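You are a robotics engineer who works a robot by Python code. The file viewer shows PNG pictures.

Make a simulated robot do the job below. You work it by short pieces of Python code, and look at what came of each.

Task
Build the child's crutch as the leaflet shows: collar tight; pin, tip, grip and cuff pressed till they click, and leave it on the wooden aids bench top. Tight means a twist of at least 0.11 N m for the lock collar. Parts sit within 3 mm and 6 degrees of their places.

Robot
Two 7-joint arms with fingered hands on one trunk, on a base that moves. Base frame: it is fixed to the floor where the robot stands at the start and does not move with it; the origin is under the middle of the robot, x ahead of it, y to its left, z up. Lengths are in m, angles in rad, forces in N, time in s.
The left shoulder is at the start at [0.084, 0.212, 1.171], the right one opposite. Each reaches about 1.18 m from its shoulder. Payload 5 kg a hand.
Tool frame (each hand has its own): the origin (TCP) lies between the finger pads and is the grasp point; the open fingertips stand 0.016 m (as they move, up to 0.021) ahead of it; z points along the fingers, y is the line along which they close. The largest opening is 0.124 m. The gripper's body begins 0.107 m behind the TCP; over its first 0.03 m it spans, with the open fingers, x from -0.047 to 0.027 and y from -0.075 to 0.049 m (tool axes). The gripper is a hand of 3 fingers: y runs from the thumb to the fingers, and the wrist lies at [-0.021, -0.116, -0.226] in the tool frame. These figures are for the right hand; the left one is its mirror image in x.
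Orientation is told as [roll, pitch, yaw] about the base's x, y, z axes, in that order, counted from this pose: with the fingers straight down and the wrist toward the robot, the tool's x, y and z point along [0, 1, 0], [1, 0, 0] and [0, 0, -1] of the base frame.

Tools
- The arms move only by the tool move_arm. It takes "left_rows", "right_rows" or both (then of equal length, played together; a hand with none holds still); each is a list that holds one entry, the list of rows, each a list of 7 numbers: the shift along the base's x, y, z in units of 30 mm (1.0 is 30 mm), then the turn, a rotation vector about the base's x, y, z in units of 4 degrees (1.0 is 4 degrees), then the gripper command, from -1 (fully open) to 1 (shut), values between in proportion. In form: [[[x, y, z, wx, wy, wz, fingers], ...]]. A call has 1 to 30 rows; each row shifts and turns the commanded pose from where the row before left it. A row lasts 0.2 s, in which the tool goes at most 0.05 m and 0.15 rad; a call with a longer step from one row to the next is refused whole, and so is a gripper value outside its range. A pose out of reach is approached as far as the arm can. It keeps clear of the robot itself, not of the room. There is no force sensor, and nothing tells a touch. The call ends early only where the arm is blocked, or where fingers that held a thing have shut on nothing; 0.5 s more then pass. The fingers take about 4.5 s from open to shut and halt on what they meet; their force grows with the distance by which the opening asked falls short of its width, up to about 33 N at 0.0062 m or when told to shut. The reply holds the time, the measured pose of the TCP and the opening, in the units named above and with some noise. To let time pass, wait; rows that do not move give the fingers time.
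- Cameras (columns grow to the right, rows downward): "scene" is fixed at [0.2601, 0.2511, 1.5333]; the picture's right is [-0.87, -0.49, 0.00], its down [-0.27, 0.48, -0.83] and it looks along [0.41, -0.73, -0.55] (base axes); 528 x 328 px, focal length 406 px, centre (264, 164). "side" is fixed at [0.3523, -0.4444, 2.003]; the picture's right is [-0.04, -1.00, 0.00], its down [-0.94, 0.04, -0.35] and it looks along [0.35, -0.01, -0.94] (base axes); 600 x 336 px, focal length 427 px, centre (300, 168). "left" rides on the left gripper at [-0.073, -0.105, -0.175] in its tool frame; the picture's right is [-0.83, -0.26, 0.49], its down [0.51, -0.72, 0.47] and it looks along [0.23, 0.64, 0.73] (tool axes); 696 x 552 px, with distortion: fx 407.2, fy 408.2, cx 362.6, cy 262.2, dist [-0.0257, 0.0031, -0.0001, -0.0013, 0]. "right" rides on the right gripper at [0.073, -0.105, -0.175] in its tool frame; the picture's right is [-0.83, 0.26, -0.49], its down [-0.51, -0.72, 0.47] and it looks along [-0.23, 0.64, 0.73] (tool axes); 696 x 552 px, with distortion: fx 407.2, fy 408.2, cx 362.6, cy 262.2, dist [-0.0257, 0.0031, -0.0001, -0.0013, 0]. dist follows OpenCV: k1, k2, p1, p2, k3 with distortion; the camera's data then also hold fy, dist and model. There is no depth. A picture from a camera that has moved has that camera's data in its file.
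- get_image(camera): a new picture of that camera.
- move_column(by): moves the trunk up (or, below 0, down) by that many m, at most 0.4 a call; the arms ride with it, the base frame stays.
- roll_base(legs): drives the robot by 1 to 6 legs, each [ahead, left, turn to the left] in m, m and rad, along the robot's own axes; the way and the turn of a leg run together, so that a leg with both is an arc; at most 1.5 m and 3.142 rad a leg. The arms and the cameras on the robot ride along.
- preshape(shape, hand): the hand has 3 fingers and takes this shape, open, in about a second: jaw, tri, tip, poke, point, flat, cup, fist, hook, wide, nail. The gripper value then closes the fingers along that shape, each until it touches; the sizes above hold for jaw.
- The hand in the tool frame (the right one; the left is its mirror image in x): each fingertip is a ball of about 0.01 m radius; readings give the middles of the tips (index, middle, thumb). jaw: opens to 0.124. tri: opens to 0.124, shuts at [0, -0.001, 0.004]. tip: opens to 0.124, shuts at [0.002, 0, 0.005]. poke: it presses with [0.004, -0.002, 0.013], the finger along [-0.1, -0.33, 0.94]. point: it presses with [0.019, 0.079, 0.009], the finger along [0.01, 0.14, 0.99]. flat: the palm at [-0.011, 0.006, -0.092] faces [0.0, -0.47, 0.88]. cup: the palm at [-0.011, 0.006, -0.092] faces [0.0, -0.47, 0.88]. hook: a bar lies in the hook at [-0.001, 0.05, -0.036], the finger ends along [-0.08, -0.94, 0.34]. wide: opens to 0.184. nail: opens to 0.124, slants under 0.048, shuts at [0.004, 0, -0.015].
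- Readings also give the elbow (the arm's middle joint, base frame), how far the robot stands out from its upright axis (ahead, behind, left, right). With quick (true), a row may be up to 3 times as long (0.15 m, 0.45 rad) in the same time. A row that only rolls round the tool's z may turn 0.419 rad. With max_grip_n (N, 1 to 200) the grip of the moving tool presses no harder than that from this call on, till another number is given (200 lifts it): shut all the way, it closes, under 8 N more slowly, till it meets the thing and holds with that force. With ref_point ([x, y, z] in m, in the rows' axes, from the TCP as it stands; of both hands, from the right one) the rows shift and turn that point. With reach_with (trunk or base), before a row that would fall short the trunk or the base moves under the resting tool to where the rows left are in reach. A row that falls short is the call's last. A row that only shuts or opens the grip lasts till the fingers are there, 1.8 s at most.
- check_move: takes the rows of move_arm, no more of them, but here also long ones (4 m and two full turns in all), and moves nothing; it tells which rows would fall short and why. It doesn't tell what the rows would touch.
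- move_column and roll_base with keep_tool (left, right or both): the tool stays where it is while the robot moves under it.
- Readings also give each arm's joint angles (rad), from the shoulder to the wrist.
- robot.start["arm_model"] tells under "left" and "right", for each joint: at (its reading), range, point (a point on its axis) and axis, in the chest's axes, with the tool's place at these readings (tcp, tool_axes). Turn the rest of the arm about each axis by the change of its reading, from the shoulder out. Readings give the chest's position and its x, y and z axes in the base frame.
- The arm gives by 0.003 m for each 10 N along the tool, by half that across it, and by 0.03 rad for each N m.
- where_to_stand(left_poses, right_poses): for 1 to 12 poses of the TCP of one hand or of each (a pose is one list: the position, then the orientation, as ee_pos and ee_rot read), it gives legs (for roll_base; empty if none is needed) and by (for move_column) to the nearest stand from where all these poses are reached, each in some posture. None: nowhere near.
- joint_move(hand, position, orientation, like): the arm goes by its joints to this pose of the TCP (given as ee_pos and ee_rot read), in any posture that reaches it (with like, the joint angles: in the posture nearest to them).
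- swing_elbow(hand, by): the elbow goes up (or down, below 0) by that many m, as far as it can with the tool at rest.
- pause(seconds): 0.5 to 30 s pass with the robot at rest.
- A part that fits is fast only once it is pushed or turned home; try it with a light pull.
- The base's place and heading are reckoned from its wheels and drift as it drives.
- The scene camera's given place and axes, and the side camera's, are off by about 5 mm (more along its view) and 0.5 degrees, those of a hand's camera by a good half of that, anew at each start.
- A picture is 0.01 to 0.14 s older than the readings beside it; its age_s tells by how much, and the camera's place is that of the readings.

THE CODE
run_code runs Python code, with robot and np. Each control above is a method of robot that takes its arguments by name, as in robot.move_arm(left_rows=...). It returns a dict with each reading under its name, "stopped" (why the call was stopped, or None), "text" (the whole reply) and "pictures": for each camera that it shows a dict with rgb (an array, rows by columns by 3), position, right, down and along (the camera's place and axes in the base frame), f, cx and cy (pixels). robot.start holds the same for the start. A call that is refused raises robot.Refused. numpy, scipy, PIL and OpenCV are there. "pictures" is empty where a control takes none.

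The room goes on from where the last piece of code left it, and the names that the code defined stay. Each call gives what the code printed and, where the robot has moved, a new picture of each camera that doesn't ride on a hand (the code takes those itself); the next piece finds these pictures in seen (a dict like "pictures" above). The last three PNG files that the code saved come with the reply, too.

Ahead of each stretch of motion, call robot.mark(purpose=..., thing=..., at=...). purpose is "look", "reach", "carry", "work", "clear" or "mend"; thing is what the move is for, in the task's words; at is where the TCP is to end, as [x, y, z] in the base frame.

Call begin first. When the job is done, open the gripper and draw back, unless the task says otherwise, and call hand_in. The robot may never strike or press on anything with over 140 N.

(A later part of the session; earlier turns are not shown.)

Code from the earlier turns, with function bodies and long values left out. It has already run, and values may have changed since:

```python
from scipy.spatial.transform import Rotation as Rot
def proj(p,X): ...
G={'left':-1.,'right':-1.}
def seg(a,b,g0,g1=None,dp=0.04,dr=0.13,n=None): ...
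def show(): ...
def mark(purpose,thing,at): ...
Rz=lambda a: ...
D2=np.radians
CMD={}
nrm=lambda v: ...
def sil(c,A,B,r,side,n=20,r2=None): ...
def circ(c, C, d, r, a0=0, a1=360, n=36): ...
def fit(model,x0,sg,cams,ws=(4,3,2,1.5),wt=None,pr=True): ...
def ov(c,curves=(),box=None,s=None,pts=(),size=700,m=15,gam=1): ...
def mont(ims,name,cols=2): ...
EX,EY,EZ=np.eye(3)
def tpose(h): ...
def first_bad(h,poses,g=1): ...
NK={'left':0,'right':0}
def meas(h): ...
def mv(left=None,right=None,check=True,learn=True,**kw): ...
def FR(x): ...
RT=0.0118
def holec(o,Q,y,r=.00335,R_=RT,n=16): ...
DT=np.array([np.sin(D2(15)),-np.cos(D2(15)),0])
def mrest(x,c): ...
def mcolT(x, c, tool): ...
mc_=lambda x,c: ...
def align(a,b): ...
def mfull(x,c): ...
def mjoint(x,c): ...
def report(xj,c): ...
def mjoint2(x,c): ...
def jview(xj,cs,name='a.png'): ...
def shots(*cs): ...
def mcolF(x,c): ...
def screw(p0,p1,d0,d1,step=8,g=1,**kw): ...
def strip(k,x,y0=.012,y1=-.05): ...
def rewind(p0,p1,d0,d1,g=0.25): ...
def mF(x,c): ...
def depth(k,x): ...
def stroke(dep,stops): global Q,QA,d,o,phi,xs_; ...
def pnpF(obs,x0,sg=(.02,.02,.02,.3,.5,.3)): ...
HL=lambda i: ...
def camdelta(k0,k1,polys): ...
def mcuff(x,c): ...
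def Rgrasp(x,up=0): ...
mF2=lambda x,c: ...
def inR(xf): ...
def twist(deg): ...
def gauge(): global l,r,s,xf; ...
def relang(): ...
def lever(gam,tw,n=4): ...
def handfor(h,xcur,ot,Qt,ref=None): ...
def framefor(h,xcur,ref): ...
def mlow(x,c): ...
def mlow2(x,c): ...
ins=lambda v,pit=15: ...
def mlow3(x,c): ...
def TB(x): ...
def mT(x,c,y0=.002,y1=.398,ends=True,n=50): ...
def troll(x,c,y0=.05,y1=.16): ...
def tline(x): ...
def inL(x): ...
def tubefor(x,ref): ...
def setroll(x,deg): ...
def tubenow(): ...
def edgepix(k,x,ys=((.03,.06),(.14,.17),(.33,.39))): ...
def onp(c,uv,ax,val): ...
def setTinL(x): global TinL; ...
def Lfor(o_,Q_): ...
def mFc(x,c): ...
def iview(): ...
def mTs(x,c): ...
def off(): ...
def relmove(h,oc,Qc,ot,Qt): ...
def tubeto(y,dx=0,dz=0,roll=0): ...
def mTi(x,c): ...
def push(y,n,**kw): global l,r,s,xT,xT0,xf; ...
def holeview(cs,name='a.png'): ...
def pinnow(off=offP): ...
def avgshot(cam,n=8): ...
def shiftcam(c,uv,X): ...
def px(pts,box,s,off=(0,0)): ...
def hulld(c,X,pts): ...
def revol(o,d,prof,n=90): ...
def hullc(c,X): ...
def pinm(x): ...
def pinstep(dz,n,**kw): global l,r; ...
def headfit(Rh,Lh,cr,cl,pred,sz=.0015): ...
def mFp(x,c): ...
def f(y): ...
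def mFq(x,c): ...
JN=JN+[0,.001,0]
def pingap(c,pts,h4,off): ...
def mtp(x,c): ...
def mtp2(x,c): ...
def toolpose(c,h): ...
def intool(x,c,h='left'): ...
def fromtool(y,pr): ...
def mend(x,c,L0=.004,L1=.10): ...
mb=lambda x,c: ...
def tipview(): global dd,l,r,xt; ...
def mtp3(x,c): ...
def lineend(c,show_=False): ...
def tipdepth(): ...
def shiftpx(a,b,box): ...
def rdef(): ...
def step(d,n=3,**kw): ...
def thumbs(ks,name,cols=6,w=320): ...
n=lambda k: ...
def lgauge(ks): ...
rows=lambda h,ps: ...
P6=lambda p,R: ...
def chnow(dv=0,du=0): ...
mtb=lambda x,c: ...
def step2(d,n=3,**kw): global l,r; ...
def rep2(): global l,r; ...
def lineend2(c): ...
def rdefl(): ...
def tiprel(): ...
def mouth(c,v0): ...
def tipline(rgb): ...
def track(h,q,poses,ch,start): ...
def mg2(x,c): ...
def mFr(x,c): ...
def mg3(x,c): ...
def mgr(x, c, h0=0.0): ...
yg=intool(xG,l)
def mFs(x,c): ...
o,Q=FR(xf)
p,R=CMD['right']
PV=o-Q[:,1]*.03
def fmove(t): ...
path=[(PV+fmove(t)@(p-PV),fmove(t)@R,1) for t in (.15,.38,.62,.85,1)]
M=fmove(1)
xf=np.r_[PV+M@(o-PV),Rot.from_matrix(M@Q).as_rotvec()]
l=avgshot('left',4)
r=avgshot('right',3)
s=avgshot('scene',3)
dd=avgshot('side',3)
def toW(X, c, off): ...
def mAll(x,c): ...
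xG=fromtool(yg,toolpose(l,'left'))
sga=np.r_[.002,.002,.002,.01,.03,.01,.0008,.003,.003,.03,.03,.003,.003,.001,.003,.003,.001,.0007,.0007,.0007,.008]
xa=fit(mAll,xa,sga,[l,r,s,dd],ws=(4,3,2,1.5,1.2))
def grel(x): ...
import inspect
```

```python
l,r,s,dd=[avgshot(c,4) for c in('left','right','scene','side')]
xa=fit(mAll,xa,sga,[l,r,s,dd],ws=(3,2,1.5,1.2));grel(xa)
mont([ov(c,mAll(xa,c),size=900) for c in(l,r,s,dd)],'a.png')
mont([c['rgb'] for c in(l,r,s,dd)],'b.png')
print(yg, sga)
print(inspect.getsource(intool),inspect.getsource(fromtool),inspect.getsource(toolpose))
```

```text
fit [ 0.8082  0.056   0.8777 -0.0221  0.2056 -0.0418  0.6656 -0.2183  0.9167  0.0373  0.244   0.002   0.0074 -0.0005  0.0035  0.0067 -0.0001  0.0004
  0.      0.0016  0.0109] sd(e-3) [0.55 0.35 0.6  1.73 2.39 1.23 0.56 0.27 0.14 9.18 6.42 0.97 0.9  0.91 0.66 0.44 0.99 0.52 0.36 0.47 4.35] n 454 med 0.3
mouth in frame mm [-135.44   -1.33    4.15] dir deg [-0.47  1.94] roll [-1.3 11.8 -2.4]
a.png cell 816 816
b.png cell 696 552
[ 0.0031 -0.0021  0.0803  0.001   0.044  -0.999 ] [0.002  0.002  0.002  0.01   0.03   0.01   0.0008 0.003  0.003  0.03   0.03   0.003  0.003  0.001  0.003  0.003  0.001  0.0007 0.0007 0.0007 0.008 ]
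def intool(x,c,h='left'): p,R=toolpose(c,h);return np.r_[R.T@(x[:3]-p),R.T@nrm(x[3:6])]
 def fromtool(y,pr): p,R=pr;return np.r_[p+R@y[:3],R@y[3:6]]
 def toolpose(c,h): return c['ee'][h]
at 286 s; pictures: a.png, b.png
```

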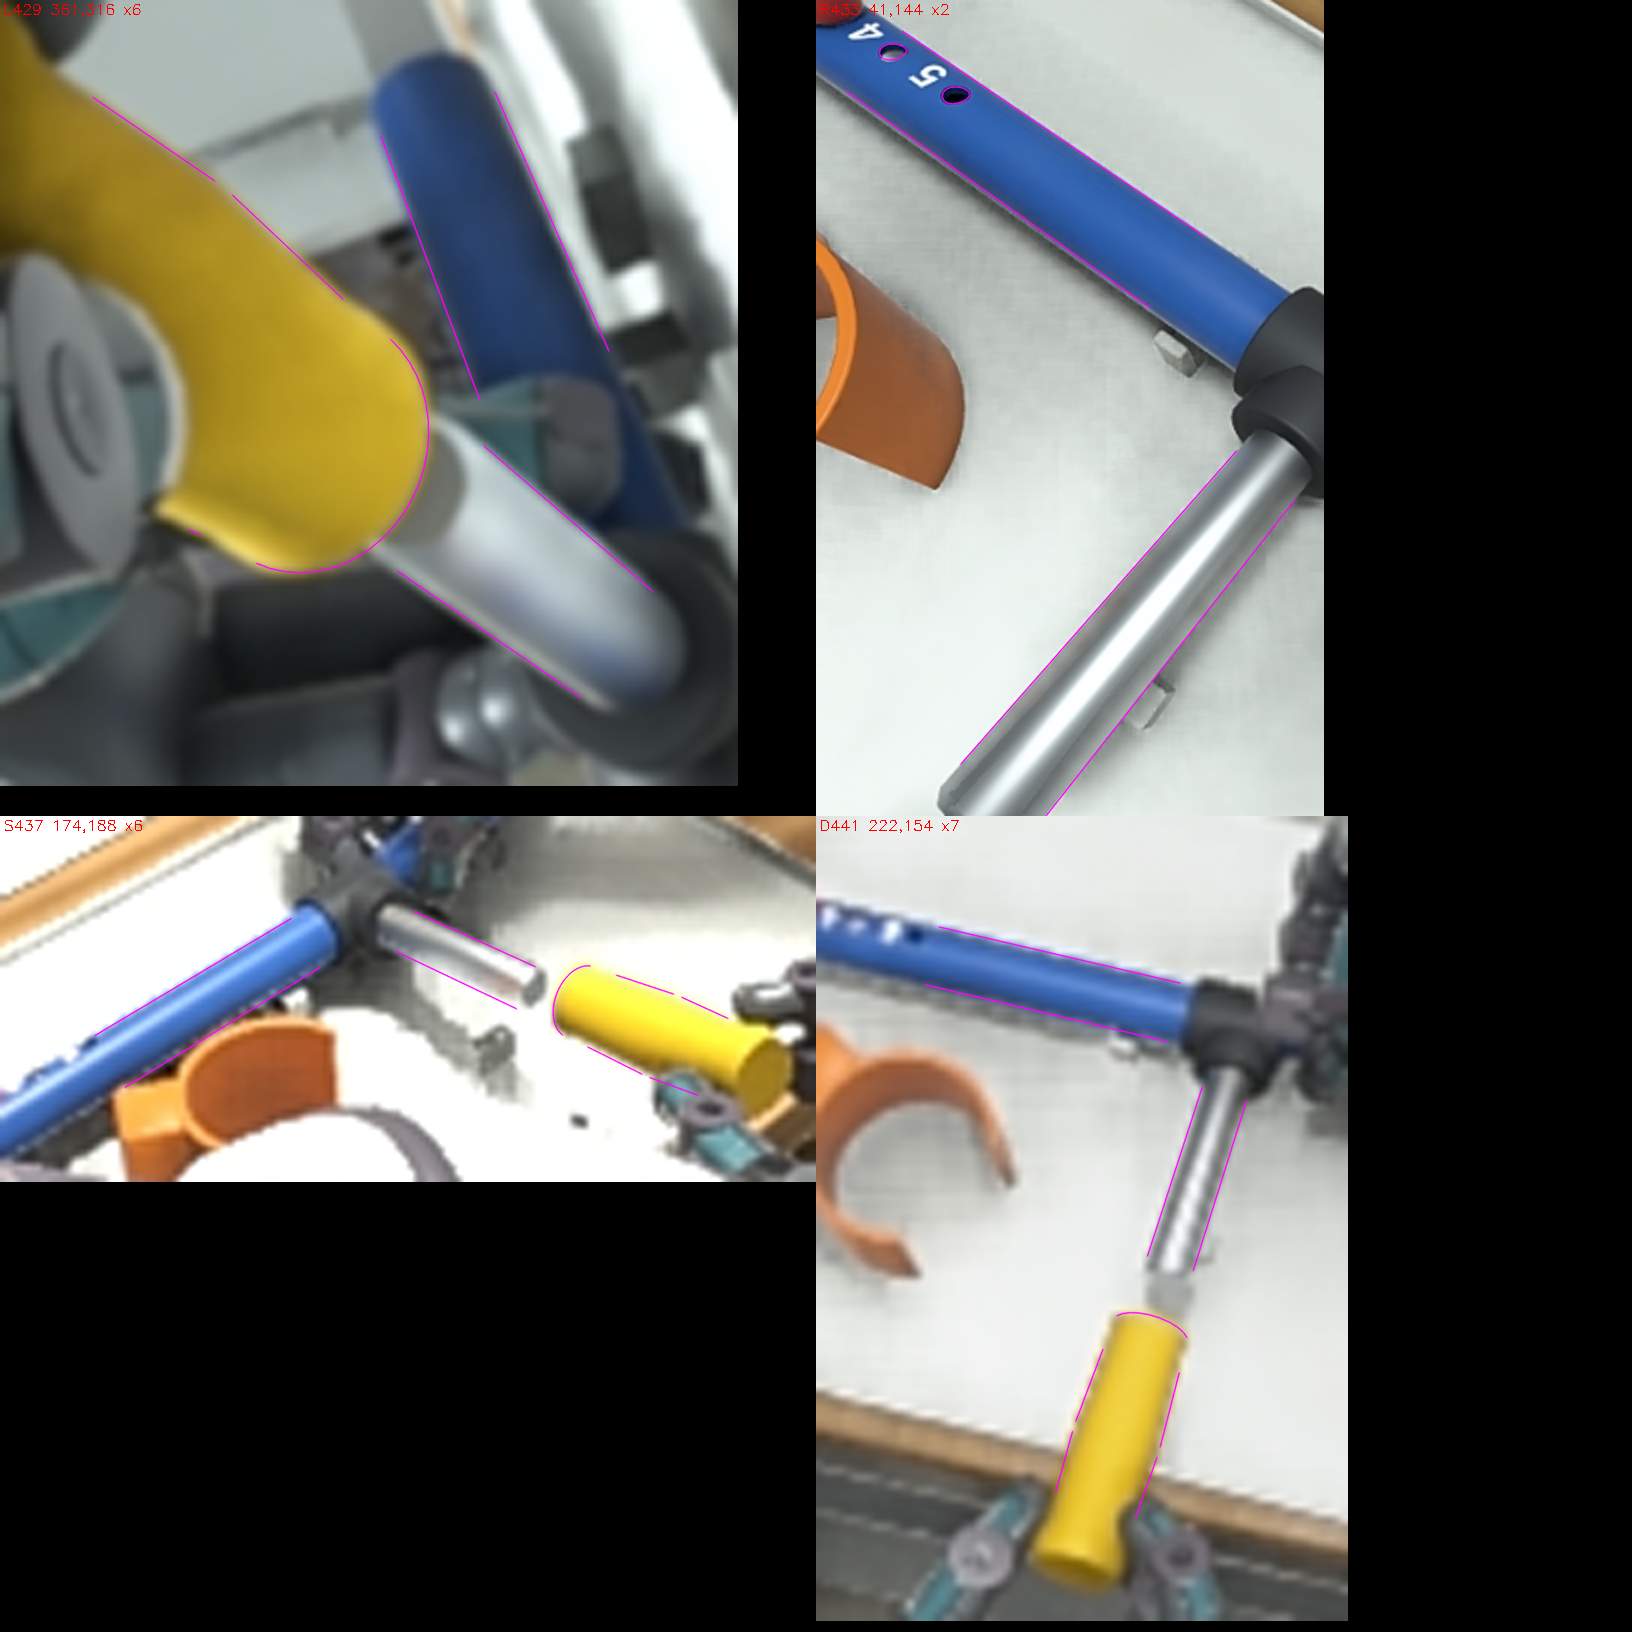

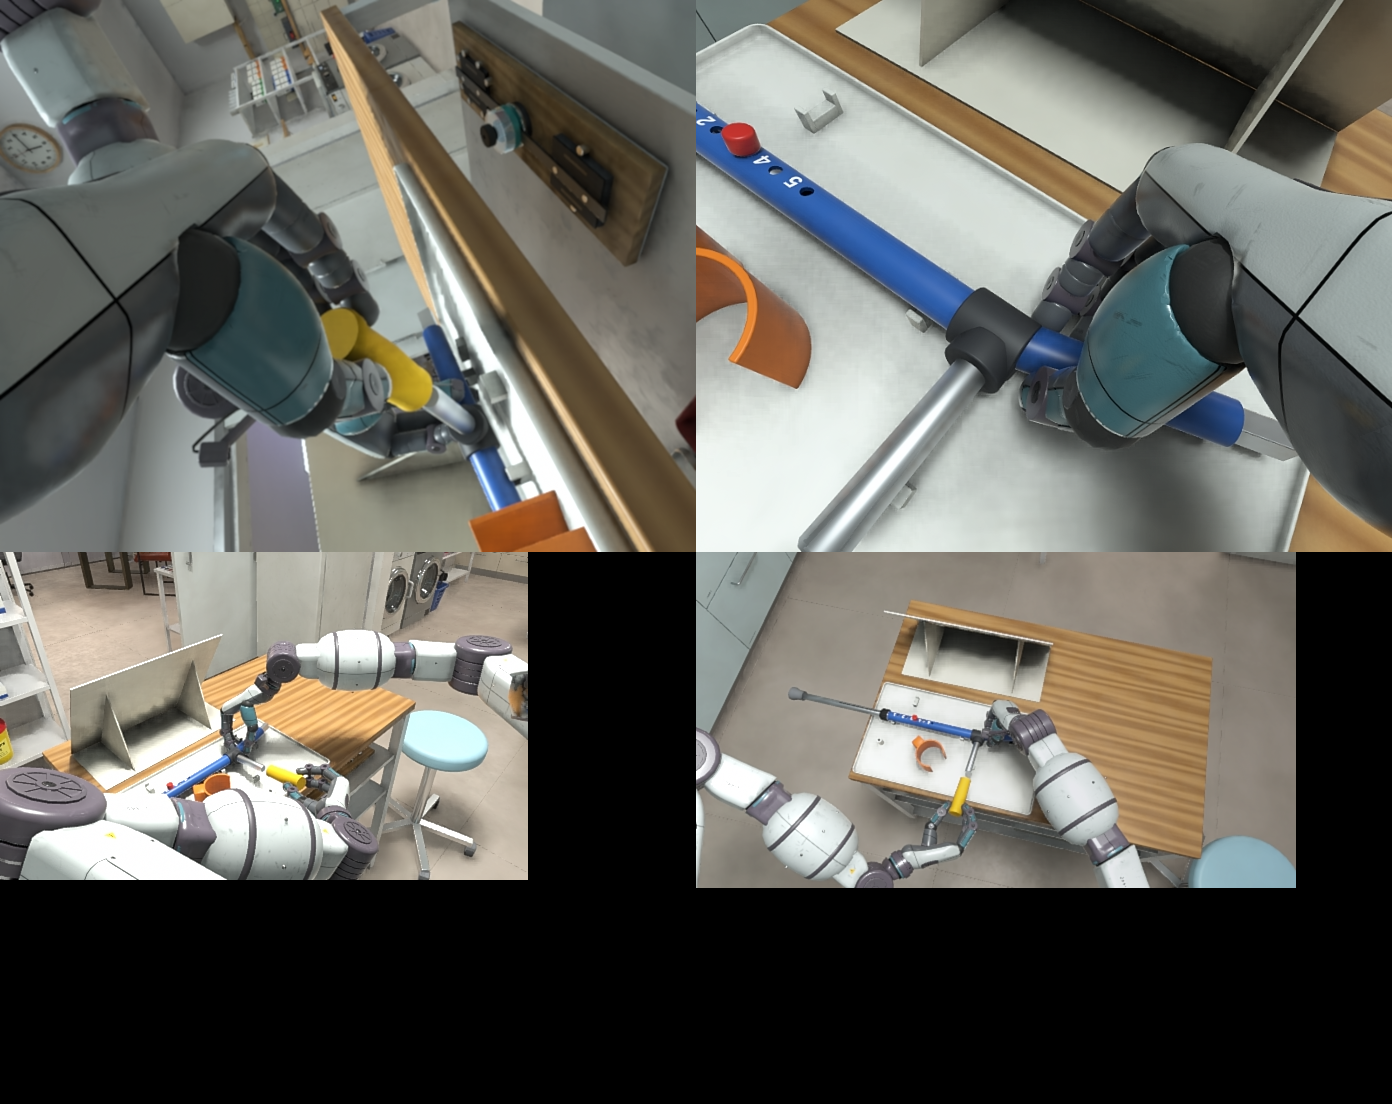

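```python
o,Q=FR(xa[:6]);Jn=o+Q@JN;ax=Q[:,0]
pm,Rm=meas('left')
dg=nrm([-1,xa[9],xa[10]]);A=align(dg,-ax)
def gpose(xm,base=None):
    # TCP command so that the mouth lies at frame x = xm
    pc,Rc=CMD0
    return (Jn+ax*xm+A@(pc-xa[6:9]),A@Rc)
CMD0=CMD['left']
for xm in(-.135,-.114,-.024):
    p,R=gpose(xm);print(xm,p,'cam',p+R@[-.073,-.105,-.175],'wrist',p+R@[.021,-.116,-.226],'body low',[ (p+R@[x,y,-.107]).round(3) for x in(-.027,.047) for y in (-.075,.049)])
print(R)
print(first_bad('left',[gpose(x) for x in(-.114,-.08,-.05,-.02,-.005)]))
print(G)
```

```text
-0.135 [ 0.5871 -0.2147  0.9266] cam [ 0.4096 -0.0962  0.8887] wrist [ 0.3794 -0.0815  0.9908] body low [array([ 0.483, -0.131,  0.921]), array([ 0.473, -0.255,  0.922]), array([ 0.498, -0.132,  0.993]), array([ 0.488, -0.255,  0.995])]
-0.114 [ 0.6076 -0.2156  0.9223] cam [ 0.4301 -0.0971  0.8844] wrist [ 0.4    -0.0824  0.9866] body low [array([ 0.503, -0.132,  0.916]), array([ 0.494, -0.256,  0.918]), array([ 0.518, -0.133,  0.989]), array([ 0.509, -0.256,  0.99 ])]
-0.024 [ 0.6957 -0.2195  0.904 ] cam [ 0.5182 -0.101   0.8661] wrist [ 0.488  -0.0864  0.9682] body low [array([ 0.591, -0.136,  0.898]), array([ 0.582, -0.26 ,  0.9  ]), array([ 0.606, -0.137,  0.97 ]), array([ 0.597, -0.26 ,  0.972])]
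[[ 0.2001 -0.0767  0.9768]
 [-0.003  -0.997  -0.0776]
 [ 0.9798  0.0127 -0.1998]]
(None, '')
{'left': 1, 'right': 1}
at 286 s; pictures: scene, side
```

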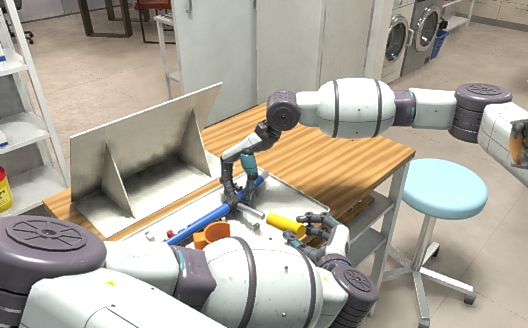

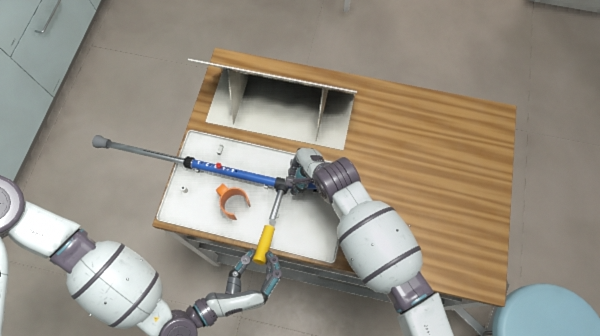

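```python
tg=gpose(-.1145)
mark('carry','grip',gpose(-.024)[0])
res=mv(seg(CMD['left'],tg,1,n=3),None)
l,r,s,dd=[avgshot(c,4) for c in('left','right','scene','side')]
x0=xa.copy();x0[6:9]=Jn+ax*-.1145;d=-ax/ax[0];x0[9:11]=d[1:]
xb=fit(mAll,x0,sga,[l,r,s,dd],ws=(4,3,2,1.5,1.2));grel(xb)
mont([ov(c,mAll(xb,c),size=900) for c in(l,r,s,dd)],'a.png')
```

```text
left err mm [-0.8 -0.8  0.1] deg [-0.04  0.21 -0.1 ] w 0.0221 [[-0.0085, 0.0186, 0.0055], [0.0152, 0.0204, 0.0044], [-0.0004, -0.0219, 0.0035]]
fit [ 0.8081  0.0563  0.8778 -0.0237  0.2052 -0.0417  0.6848 -0.2187  0.9092  0.049   0.2093  0.0018  0.0079 -0.0007  0.0033  0.0064 -0.0002  0.0004
 -0.0004  0.0015  0.0084] sd(e-3) [0.56 0.33 0.6  1.73 2.84 1.19 0.56 0.27 0.15 8.66 6.25 0.99 0.89 0.92 0.66 0.41 0.99 0.52 0.34 0.47 4.56] n 453 med 0.3
mouth in frame mm [-114.92   -1.08    0.26] dir deg [0.23 0.09] roll [-1.4 11.8 -2.4]
a.png cell 774 864
at 287 s; pictures: scene, side, a.png
```

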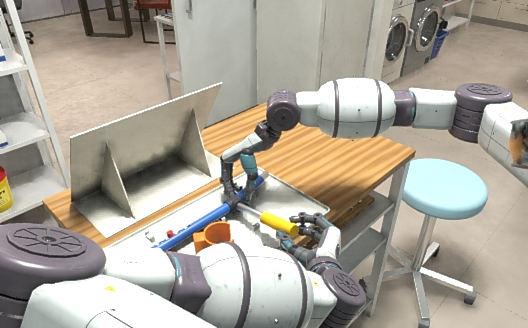

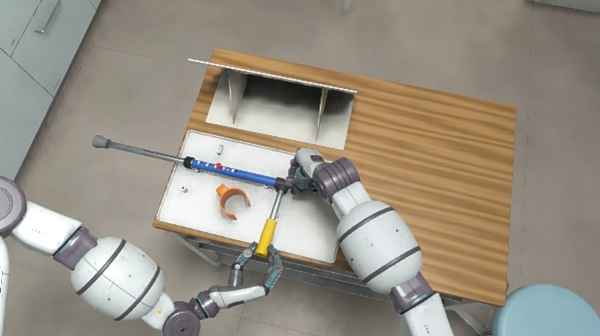

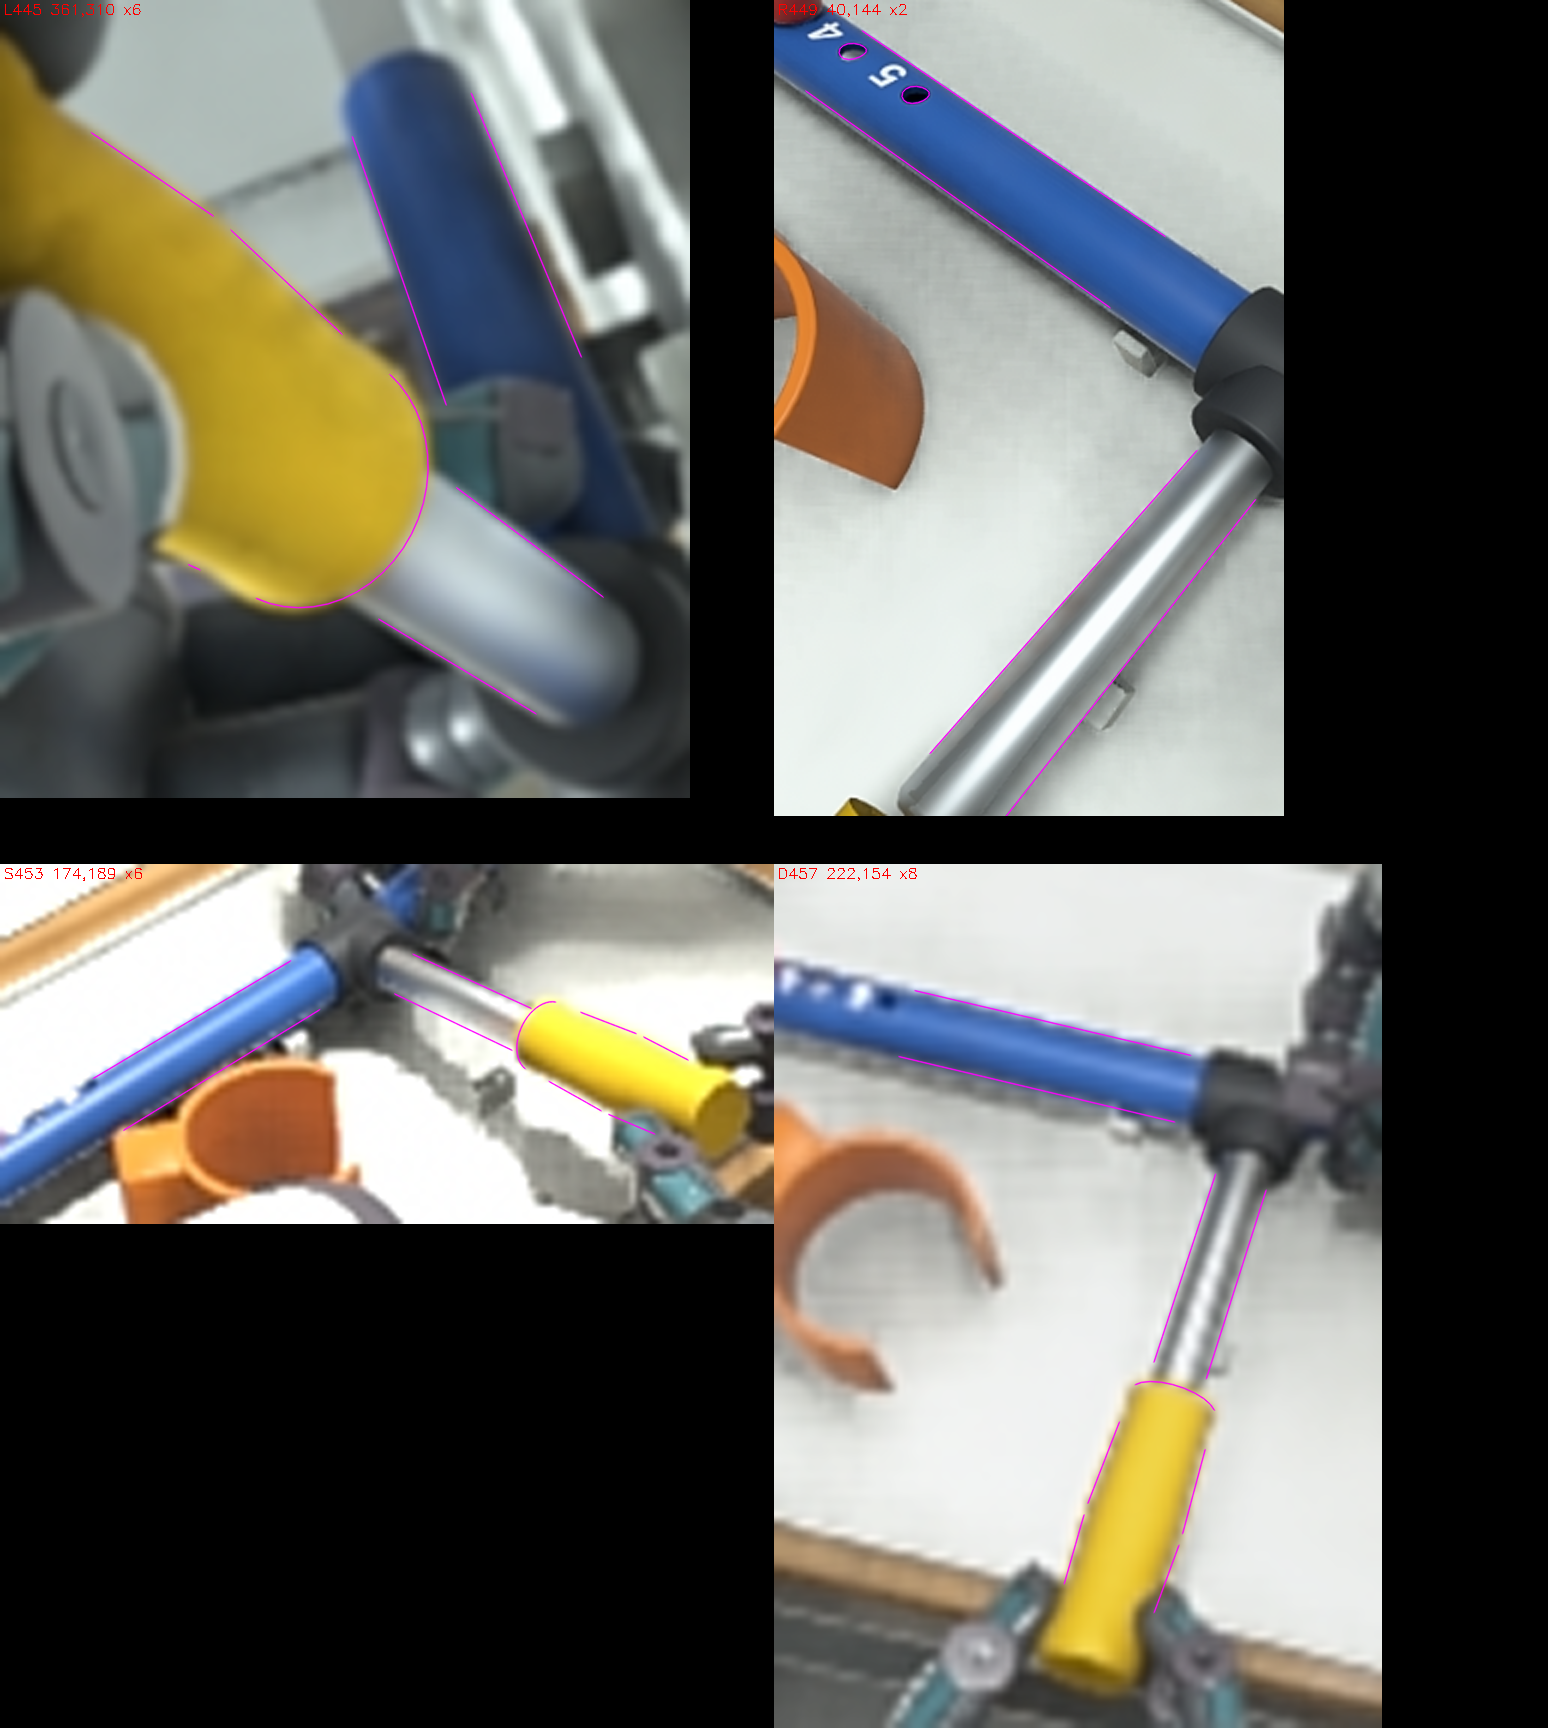

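```python
o,Q=FR(xb[:6]);Jn=o+Q@JN;ax=Q[:,0]
p0,R0=CMD['left'];cor=Q@np.array([0,.001,-.0002])
pth=[(p0+cor+ax*d,R0,1) for d in(.0015,.003,.005,.008,.012,.017,.022)]
res=mv(pth,None,learn=False)
l,r,s,dd=[avgshot(c,4) for c in('left','right','scene','side')]
x0=xb.copy();x0[6:9]=Jn+ax*-.093
xc_=fit(mAll,x0,sga,[l,r,s,dd],ws=(4,3,2,1.5,1.2));grel(xc_);show()
mont([ov(c,mAll(xc_,c),size=900) for c in(l,r,s,dd)],'a.png')
```

```text
left err mm [-0.  -0.1 -0. ] deg [ 28.98 -31.82 -38.8 ] w 0.0225 [[-0.0085, 0.0186, 0.0055], [0.0152, 0.0205, 0.0032], [-0.0011, -0.0216, 0.0031]]
Traceback (most recent call last):
  File "code161", line 5, in <module>
    l,r,s,dd=[avgshot(c,4) for c in('left','right','scene','side')]
              ~~~~~~~^^^^^
  File "code86", line 2, in avgshot
    cs=[shots(cam)[0] for i in range(n)]
        ~~~~~^^^^^
  File "code38", line 4, in shots
    cnt[0]+=1;return [shot({'left':'L','right':'R','scene':'S','side':'D'}[c]+str(cnt[0]),c) for c in cs]
                      ~~~~^^^^^^^^^^^^^^^^^^^^^^^^^^^^^^^^^^^^^^^^^^^^^^^^^^^^^^^^^^^^^^^^^^
  File "code26", line 6, in shot
    return cor(p)
TypeError: 'numpy.ndarray' object is not callable
at 289 s; pictures: scene, side
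```

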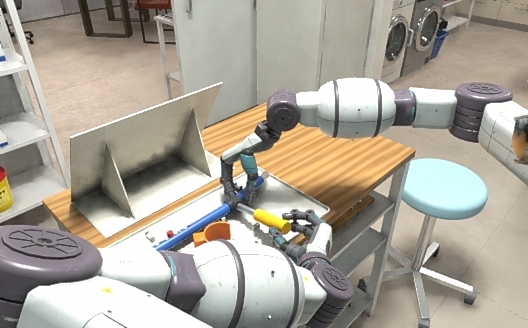

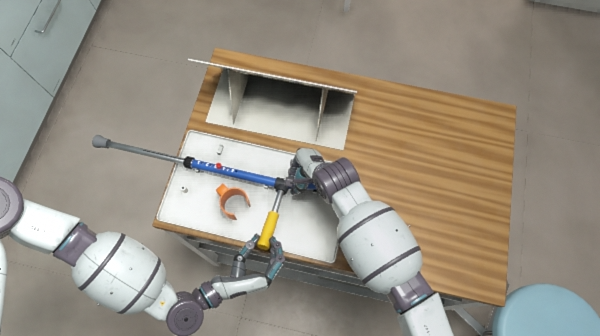

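```python
import linecache,types,re
src={k:''.join(v[2]) for k,v in linecache.cache.items() if str(k).startswith('code') and len(v)>2}
print(len(src))
for k,v in src.items():
    for m in re.finditer(r'(?m)^(def cor\(.*(?:\n[ ]+.*)*)|^.*\bR0\s*=.*$',v): print(k,':',m.group(0)[:900])
used={}
def names(co):
    s_=set(co.co_names)
    for c_ in co.co_consts:
        if isinstance(c_,types.CodeType): s_|=names(c_)
    return s_
core=['mv','pose','meas','spline','seg','first_bad','mark','show','upd','tips','shots','avgshot','proj','onz','fit','sil','circ','line','arc','holec','ov','mont','rect','ik','fk','chnow','track','P6','mAll','mcuff','mFs','holeview','Rax','align']
todo=list(core);seen_=set()
while todo:
    n_=todo.pop()
    if n_ in seen_ or n_ not in globals(): continue
    seen_.add(n_);f_=globals()[n_]
    if isinstance(f_,types.FunctionType) and f_.__code__.co_filename.startswith('code'): todo+=list(names(f_.__code__))
print(sorted(seen_))
```

```text
163
code3 : R0=np.array([[0,1,0],[1,0,0],[0,0,-1.]]).T  # columns tool x,y,z
code13 : def cor(p,mc=None,bs=None,pn=None):
    mc=MC[p['name']] if mc is None else mc;bs=BS.get(p.get('stand',2),np.zeros(3)) if bs is None else bs
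    if p['name'] in('scene','side') and 'stand' not in p: bs=BS[0]
    pn=PN.get(p.get('key'),np.zeros(6)) if pn is None else pn
    R=Rof(p);pos=p['position']+R.T@(mc[:3]+pn[:3]);R=Rot.from_rotvec(mc[3:]+pn[3:]).as_matrix()@R
    Q=Rz(bs[2]);q=dict(p);q['position']=Q@pos+[bs[0],bs[1],0];q['right'],q['down'],q['along']=R@Q.T;return q
code161 : p0,R0=CMD['left'];cor=Q@np.array([0,.001,-.0002])
['AM', 'C', 'CAM', 'CAM0', 'CMD', 'D2', 'DT', 'EX', 'FR', 'G', 'IM', 'Image', 'JN', 'Kof', 'NK', 'P', 'P6', 'R0', 'R2rpy', 'RB', 'RT', 'Rax', 'Rof', 'Rot', 'Rz', 'ST', 'Slerp', 'T', 'align', 'arc', 'avgshot', 'blend', 'chest', 'chnow', 'circ', 'cnt', 'cor', 'cv2', 'edges', 'first_bad', 'fit', 'fk', 'fk_chest', 'gaussian_filter1d', 'holec', 'holeview', 'ik', 'least_squares', 'line', 'mAll', 'mFs', 'mark', 'mcuff', 'meas', 'mgr', 'mont', 'mv', 'np', 'nrm', 'onz', 'ov', 'pose', 'proj', 'ray', 're', 'rect', 'reg', 'robot', 'rows_from', 'rpy2R', 'seg', 'shot', 'shots', 'show', 'sil', 'snap', 'spline', 'tips', 'toB', 'toW', 'tool_of', 'tpose', 'track', 'tri', 'upd', 'vcam', 'x', 'xf']
at 289 s; pictures: none, as the robot has not moved
```

```python
R0=np.array([[0,1,0],[1,0,0],[0,0,-1.]]).T
exec(re.search(r'(?m)^def cor\(.*(?:\n[ ]+.*)*',src['code13']).group(0))
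SAFE={k:globals()[k] for k in seen_|{'MC','BS','PN','RD','RL','Rx','Ry','EY','EZ','Z'} if k in globals() and k not in('x','xf','re','ST')}
def guard():
    for k,v in SAFE.items():
        if globals()[k] is not v: print('CHANGED',k)
p,R=meas('left');print((p-CMD['left'][0])*1000,np.degrees(Rot.from_matrix(R@CMD['left'][1].T).as_rotvec()))
l,r,s,dd=[avgshot(c,4) for c in('left','right','scene','side')]
x0=xb.copy();x0[6:9]=Jn+ax*-.093
xc_=fit(mAll,x0,sga,[l,r,s,dd],ws=(4,3,2,1.5,1.2));grel(xc_);show()
mont([ov(c,mAll(xc_,c),size=900) for c in(l,r,s,dd)],'a.png')
```

```text
[-0.0442 -0.1464 -0.0453] [-0.0587  0.1874 -0.0544]
fit [ 0.8089  0.0562  0.8777 -0.0207  0.2068 -0.0422  0.707  -0.2186  0.9046  0.0538  0.2029  0.0022  0.0072 -0.001   0.0028  0.0066 -0.0003  0.0011
 -0.0018  0.0017  0.0128] sd(e-3) [0.57 0.34 0.62 1.79 3.55 1.29 0.57 0.28 0.16 9.22 6.64 1.02 0.87 0.92 0.67 0.39 0.99 0.53 0.35 0.48 4.89] n 457 med 0.31
mouth in frame mm [-93.1    0.12   0.94] dir deg [ 0.5  -0.35] roll [-1.2 11.8 -2.4]
t 289.3 stopped None base [-0.0361, -0.0768, -0.272] chest [0.0299, -0.0943, 1.185]
left [ 0.6275 -0.2155  0.9182] [ 78.2  -0.8 -94.4] w 0.0225 q [2.265, 0.394, -2.229, 2.281, -0.363, -1.182, 0.654] elb [0.5267 0.2771 1.2178]
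right [ 0.8098 -0.2556  0.8861] [19.1 11.9 13.5] w 0.0152 q [1.998, 0.827, -1.524, 1.571, 1.517, -0.997, 0.625] elb [ 0.4119 -0.6317  1.1341]
a.png cell 854 900
at 289 s; pictures: a.png
```

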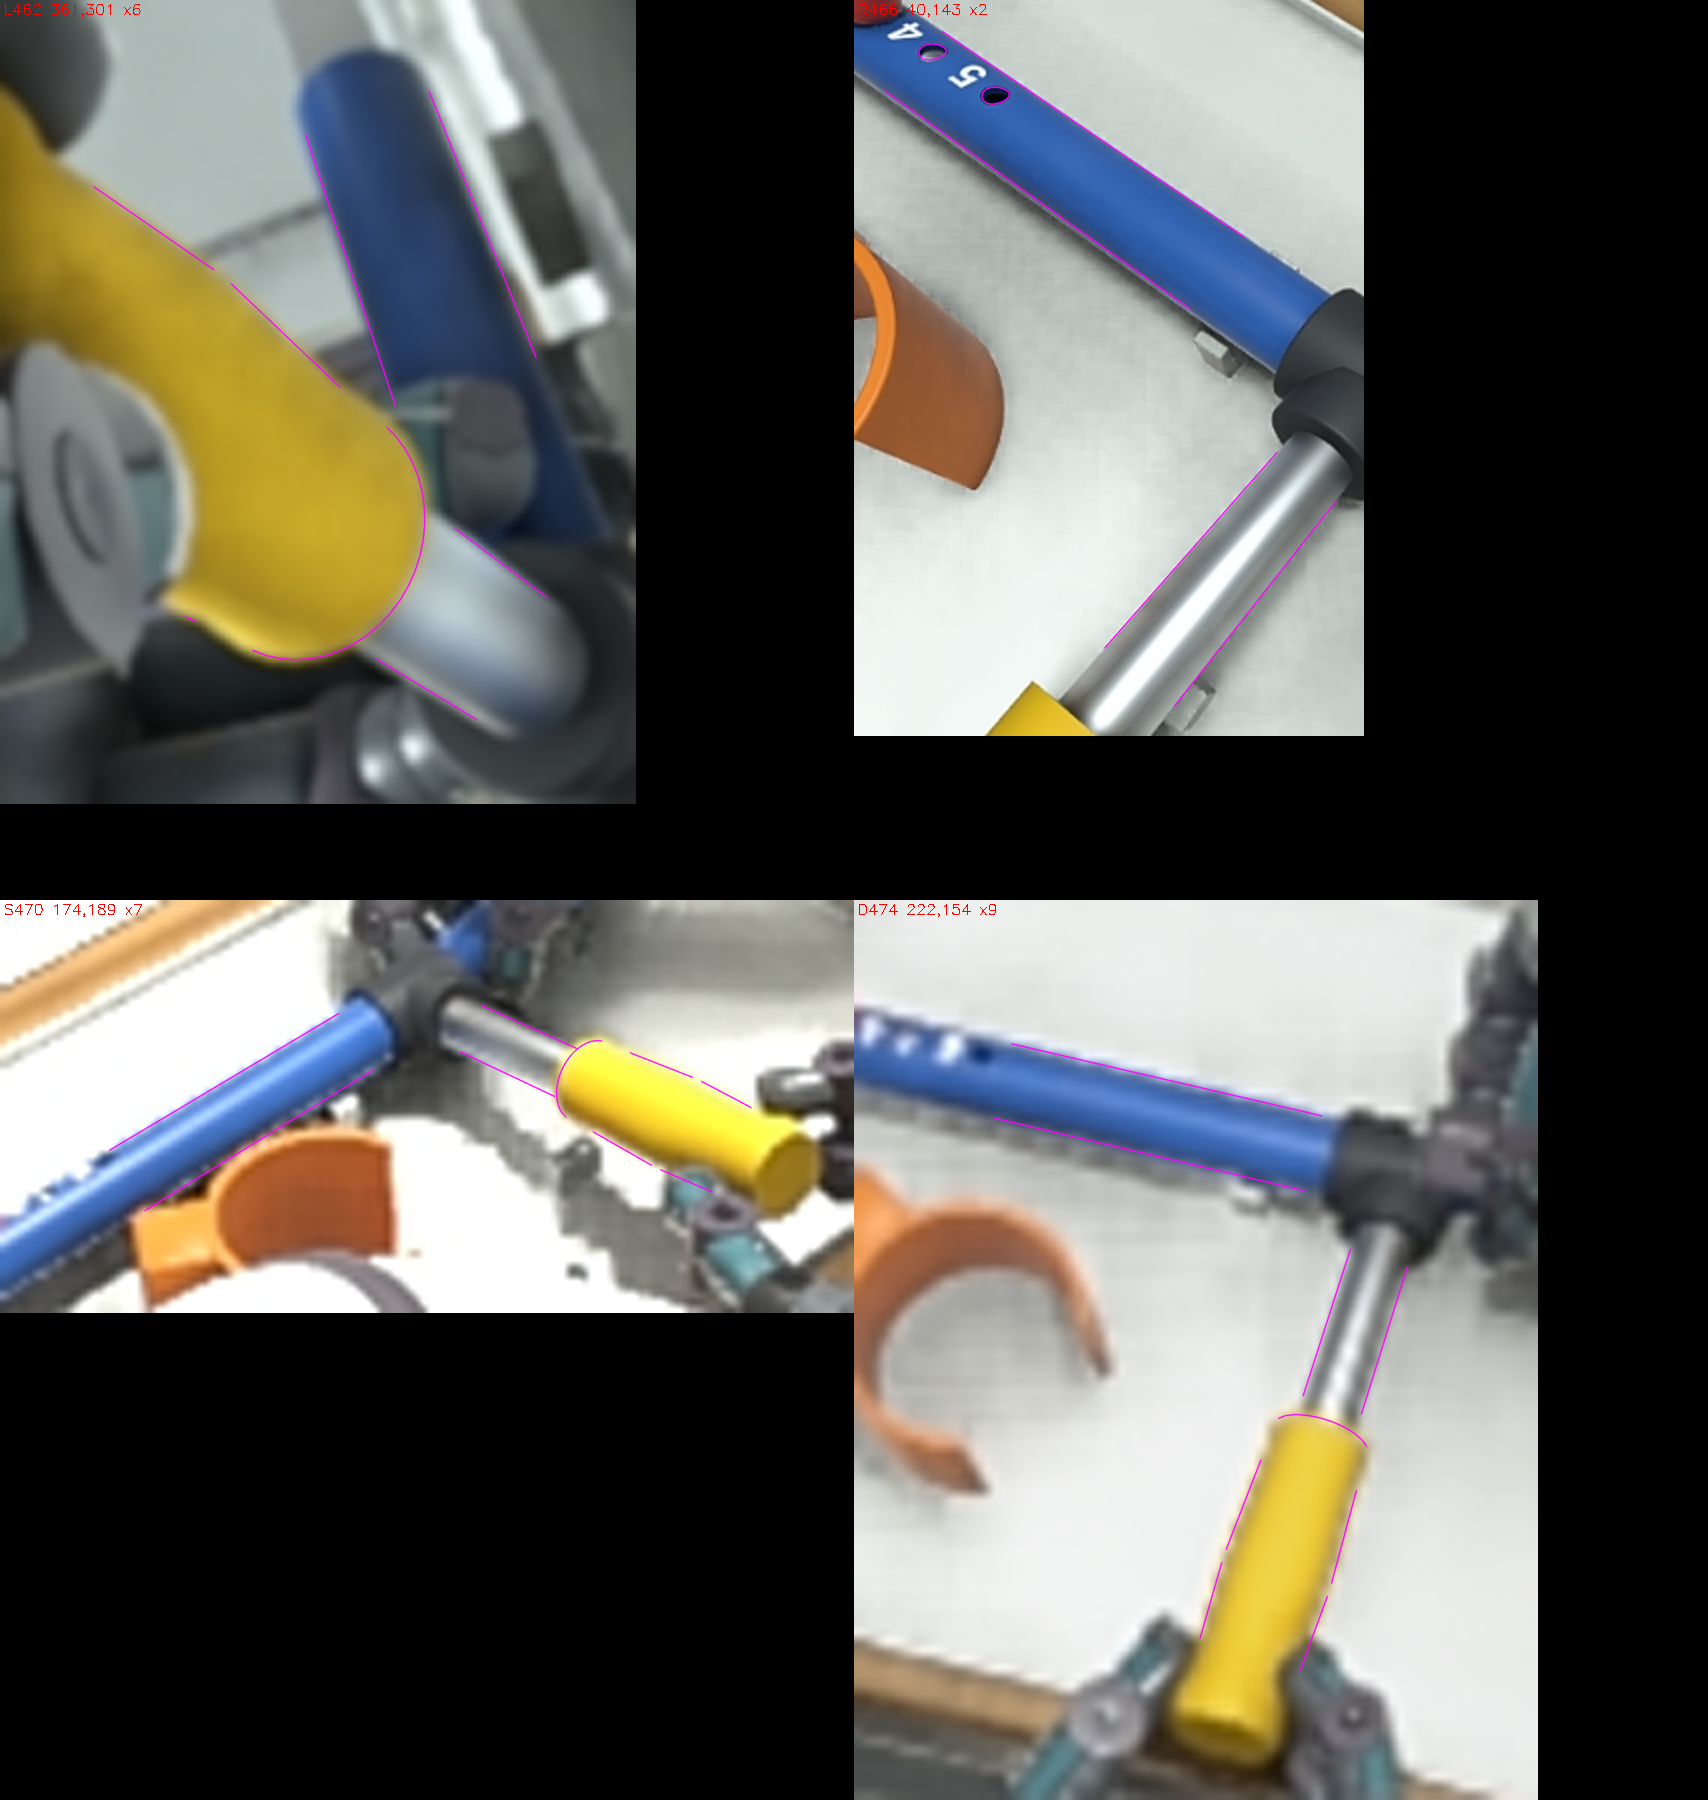

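```python
mark('work','grip',gpose(-.024)[0])
pL,RL_=CMD['left']
pth=[(pL+ax*d,RL_,1) for d in(.006,.014,.023,.032,.041,.049,.055)]
res=mv(pth,None,learn=False,max_grip_n=24)
l,r,s,dd=[avgshot(c,4) for c in('left','right','scene','side')];show()
mont([l['rgb'],r['rgb'],ov(s,box=(160,170,320,280),s=5),ov(dd,box=(200,130,340,270),s=5)],'a.png')
```

```text
left err mm [-1.2  0.1  1.1] deg [-0.05  0.22 -0.09] w 0.0217 [[-0.0081, 0.019, 0.0042], [0.0142, 0.0206, 0.0035], [-0.0011, -0.0209, 0.003]]
t 291.2 stopped None base [-0.0361, -0.0769, -0.272] chest [0.0309, -0.0963, 1.1829]
left [ 0.6811 -0.2181  0.9075] [ 78.2  -0.8 -94.4] w 0.0217 q [2.267, 0.407, -2.222, 2.168, -0.384, -1.063, 0.693] elb [0.5257 0.2842 1.2143]
right [ 0.8093 -0.2545  0.888 ] [19.1 11.9 13.5] w 0.0151 q [2.005, 0.827, -1.52, 1.574, 1.518, -1.002, 0.627] elb [ 0.4106 -0.6292  1.1345]
a.png cell 800 700
at 291 s; pictures: scene, side, a.png
```

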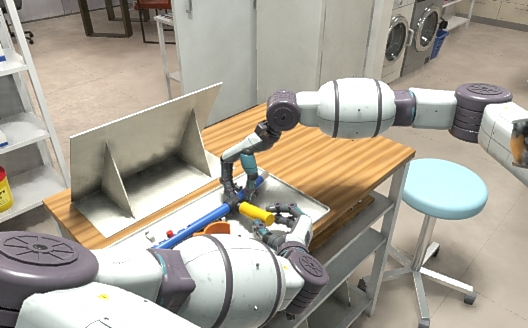

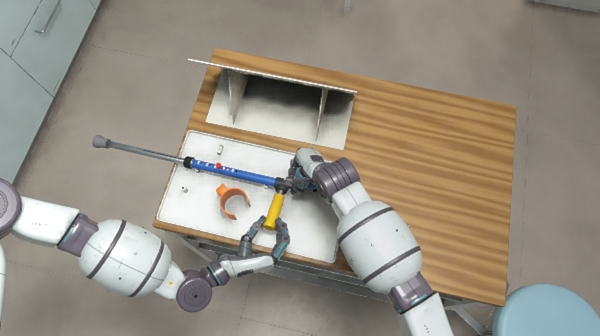

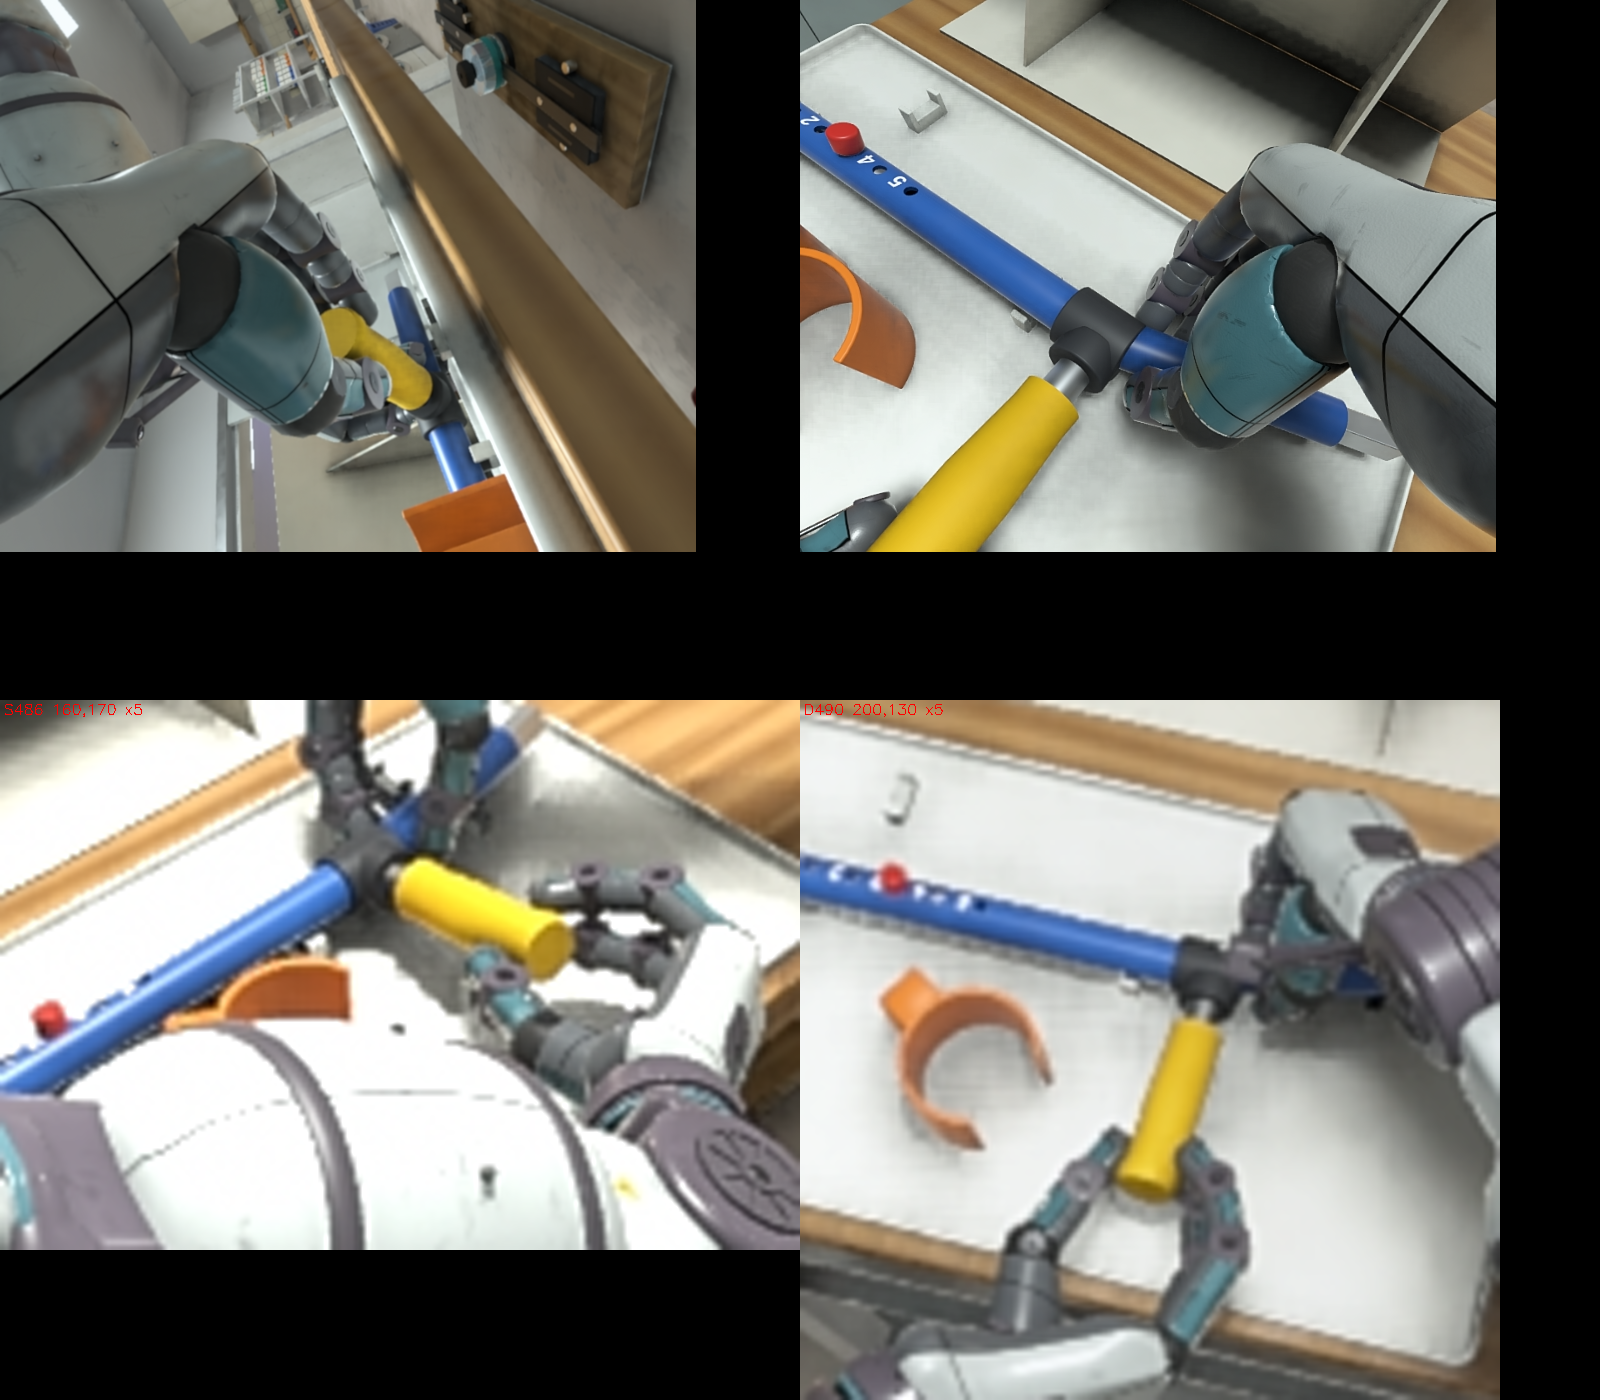

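```python
pL,RL_=CMD['left'];pR,RR_=CMD['right'];PL0=pL.copy();PR0=pR.copy();rA=r
ds=[.002,.005,.008,.011,.014,.016,.018];dr_=[0,0,0,.0007,.0015,.0022,.003]
res=mv([(pL+ax*d,RL_,1) for d in ds],[(pR-ax*d,RR_,1) for d in dr_],learn=False,max_grip_n=200)
def rep():
    for h,p_ in(('left',PL0),('right',PR0)):
        print(h,'moved',(Q.T@(meas(h)[0]-p_)*1000).round(1),'cmd',(Q.T@(CMD[h][0]-p_)*1000).round(1))
rep()
l,r,s,dd=[avgshot(c,4) for c in('left','right','scene','side')];show()
mont([ov(rA,box=(180,270,380,470),s=4),ov(r,box=(180,270,380,470),s=4),ov(l,box=(300,280,500,480),s=4),ov(dd,box=(200,130,340,270),s=5)],'a.png')
```

```text
left err mm [-5.5 -1.1  0.2] deg [-0.    0.26  0.06] w 0.0206 [[-0.0083, 0.0178, 0.0049], [0.0162, 0.02, 0.0041], [-0.0011, -0.0209, 0.003]]
right err mm [ 4.6 -1.8  1.1] deg [-0.13  0.07 -1.09] w 0.0126 [[0.0226, 0.0154, 0.005], [-0.0148, 0.0152, 0.0048], [0.0047, -0.0221, 0.0051]]
left moved [12.6 -1.3 -1. ] cmd [18. -0. -0.]
right moved [ 1.4 -1.7  2. ] cmd [-3. -0.  0.]
t 293.2 stopped None base [-0.0361, -0.0769, -0.272] chest [0.0309, -0.0944, 1.182]
left [ 0.695  -0.2192  0.9026] [ 78.2  -0.8 -94.3] w 0.0206 q [2.265, 0.401, -2.224, 2.135, -0.391, -1.04, 0.709] elb [0.5273 0.2784 1.2139]
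right [ 0.8112 -0.2574  0.8886] [18.7 11.9 12.5] w 0.0126 q [2.009, 0.829, -1.524, 1.576, 1.506, -1.007, 0.648] elb [ 0.4096 -0.6327  1.1356]
a.png cell 800 800
at 293 s; pictures: scene, side, a.png
```

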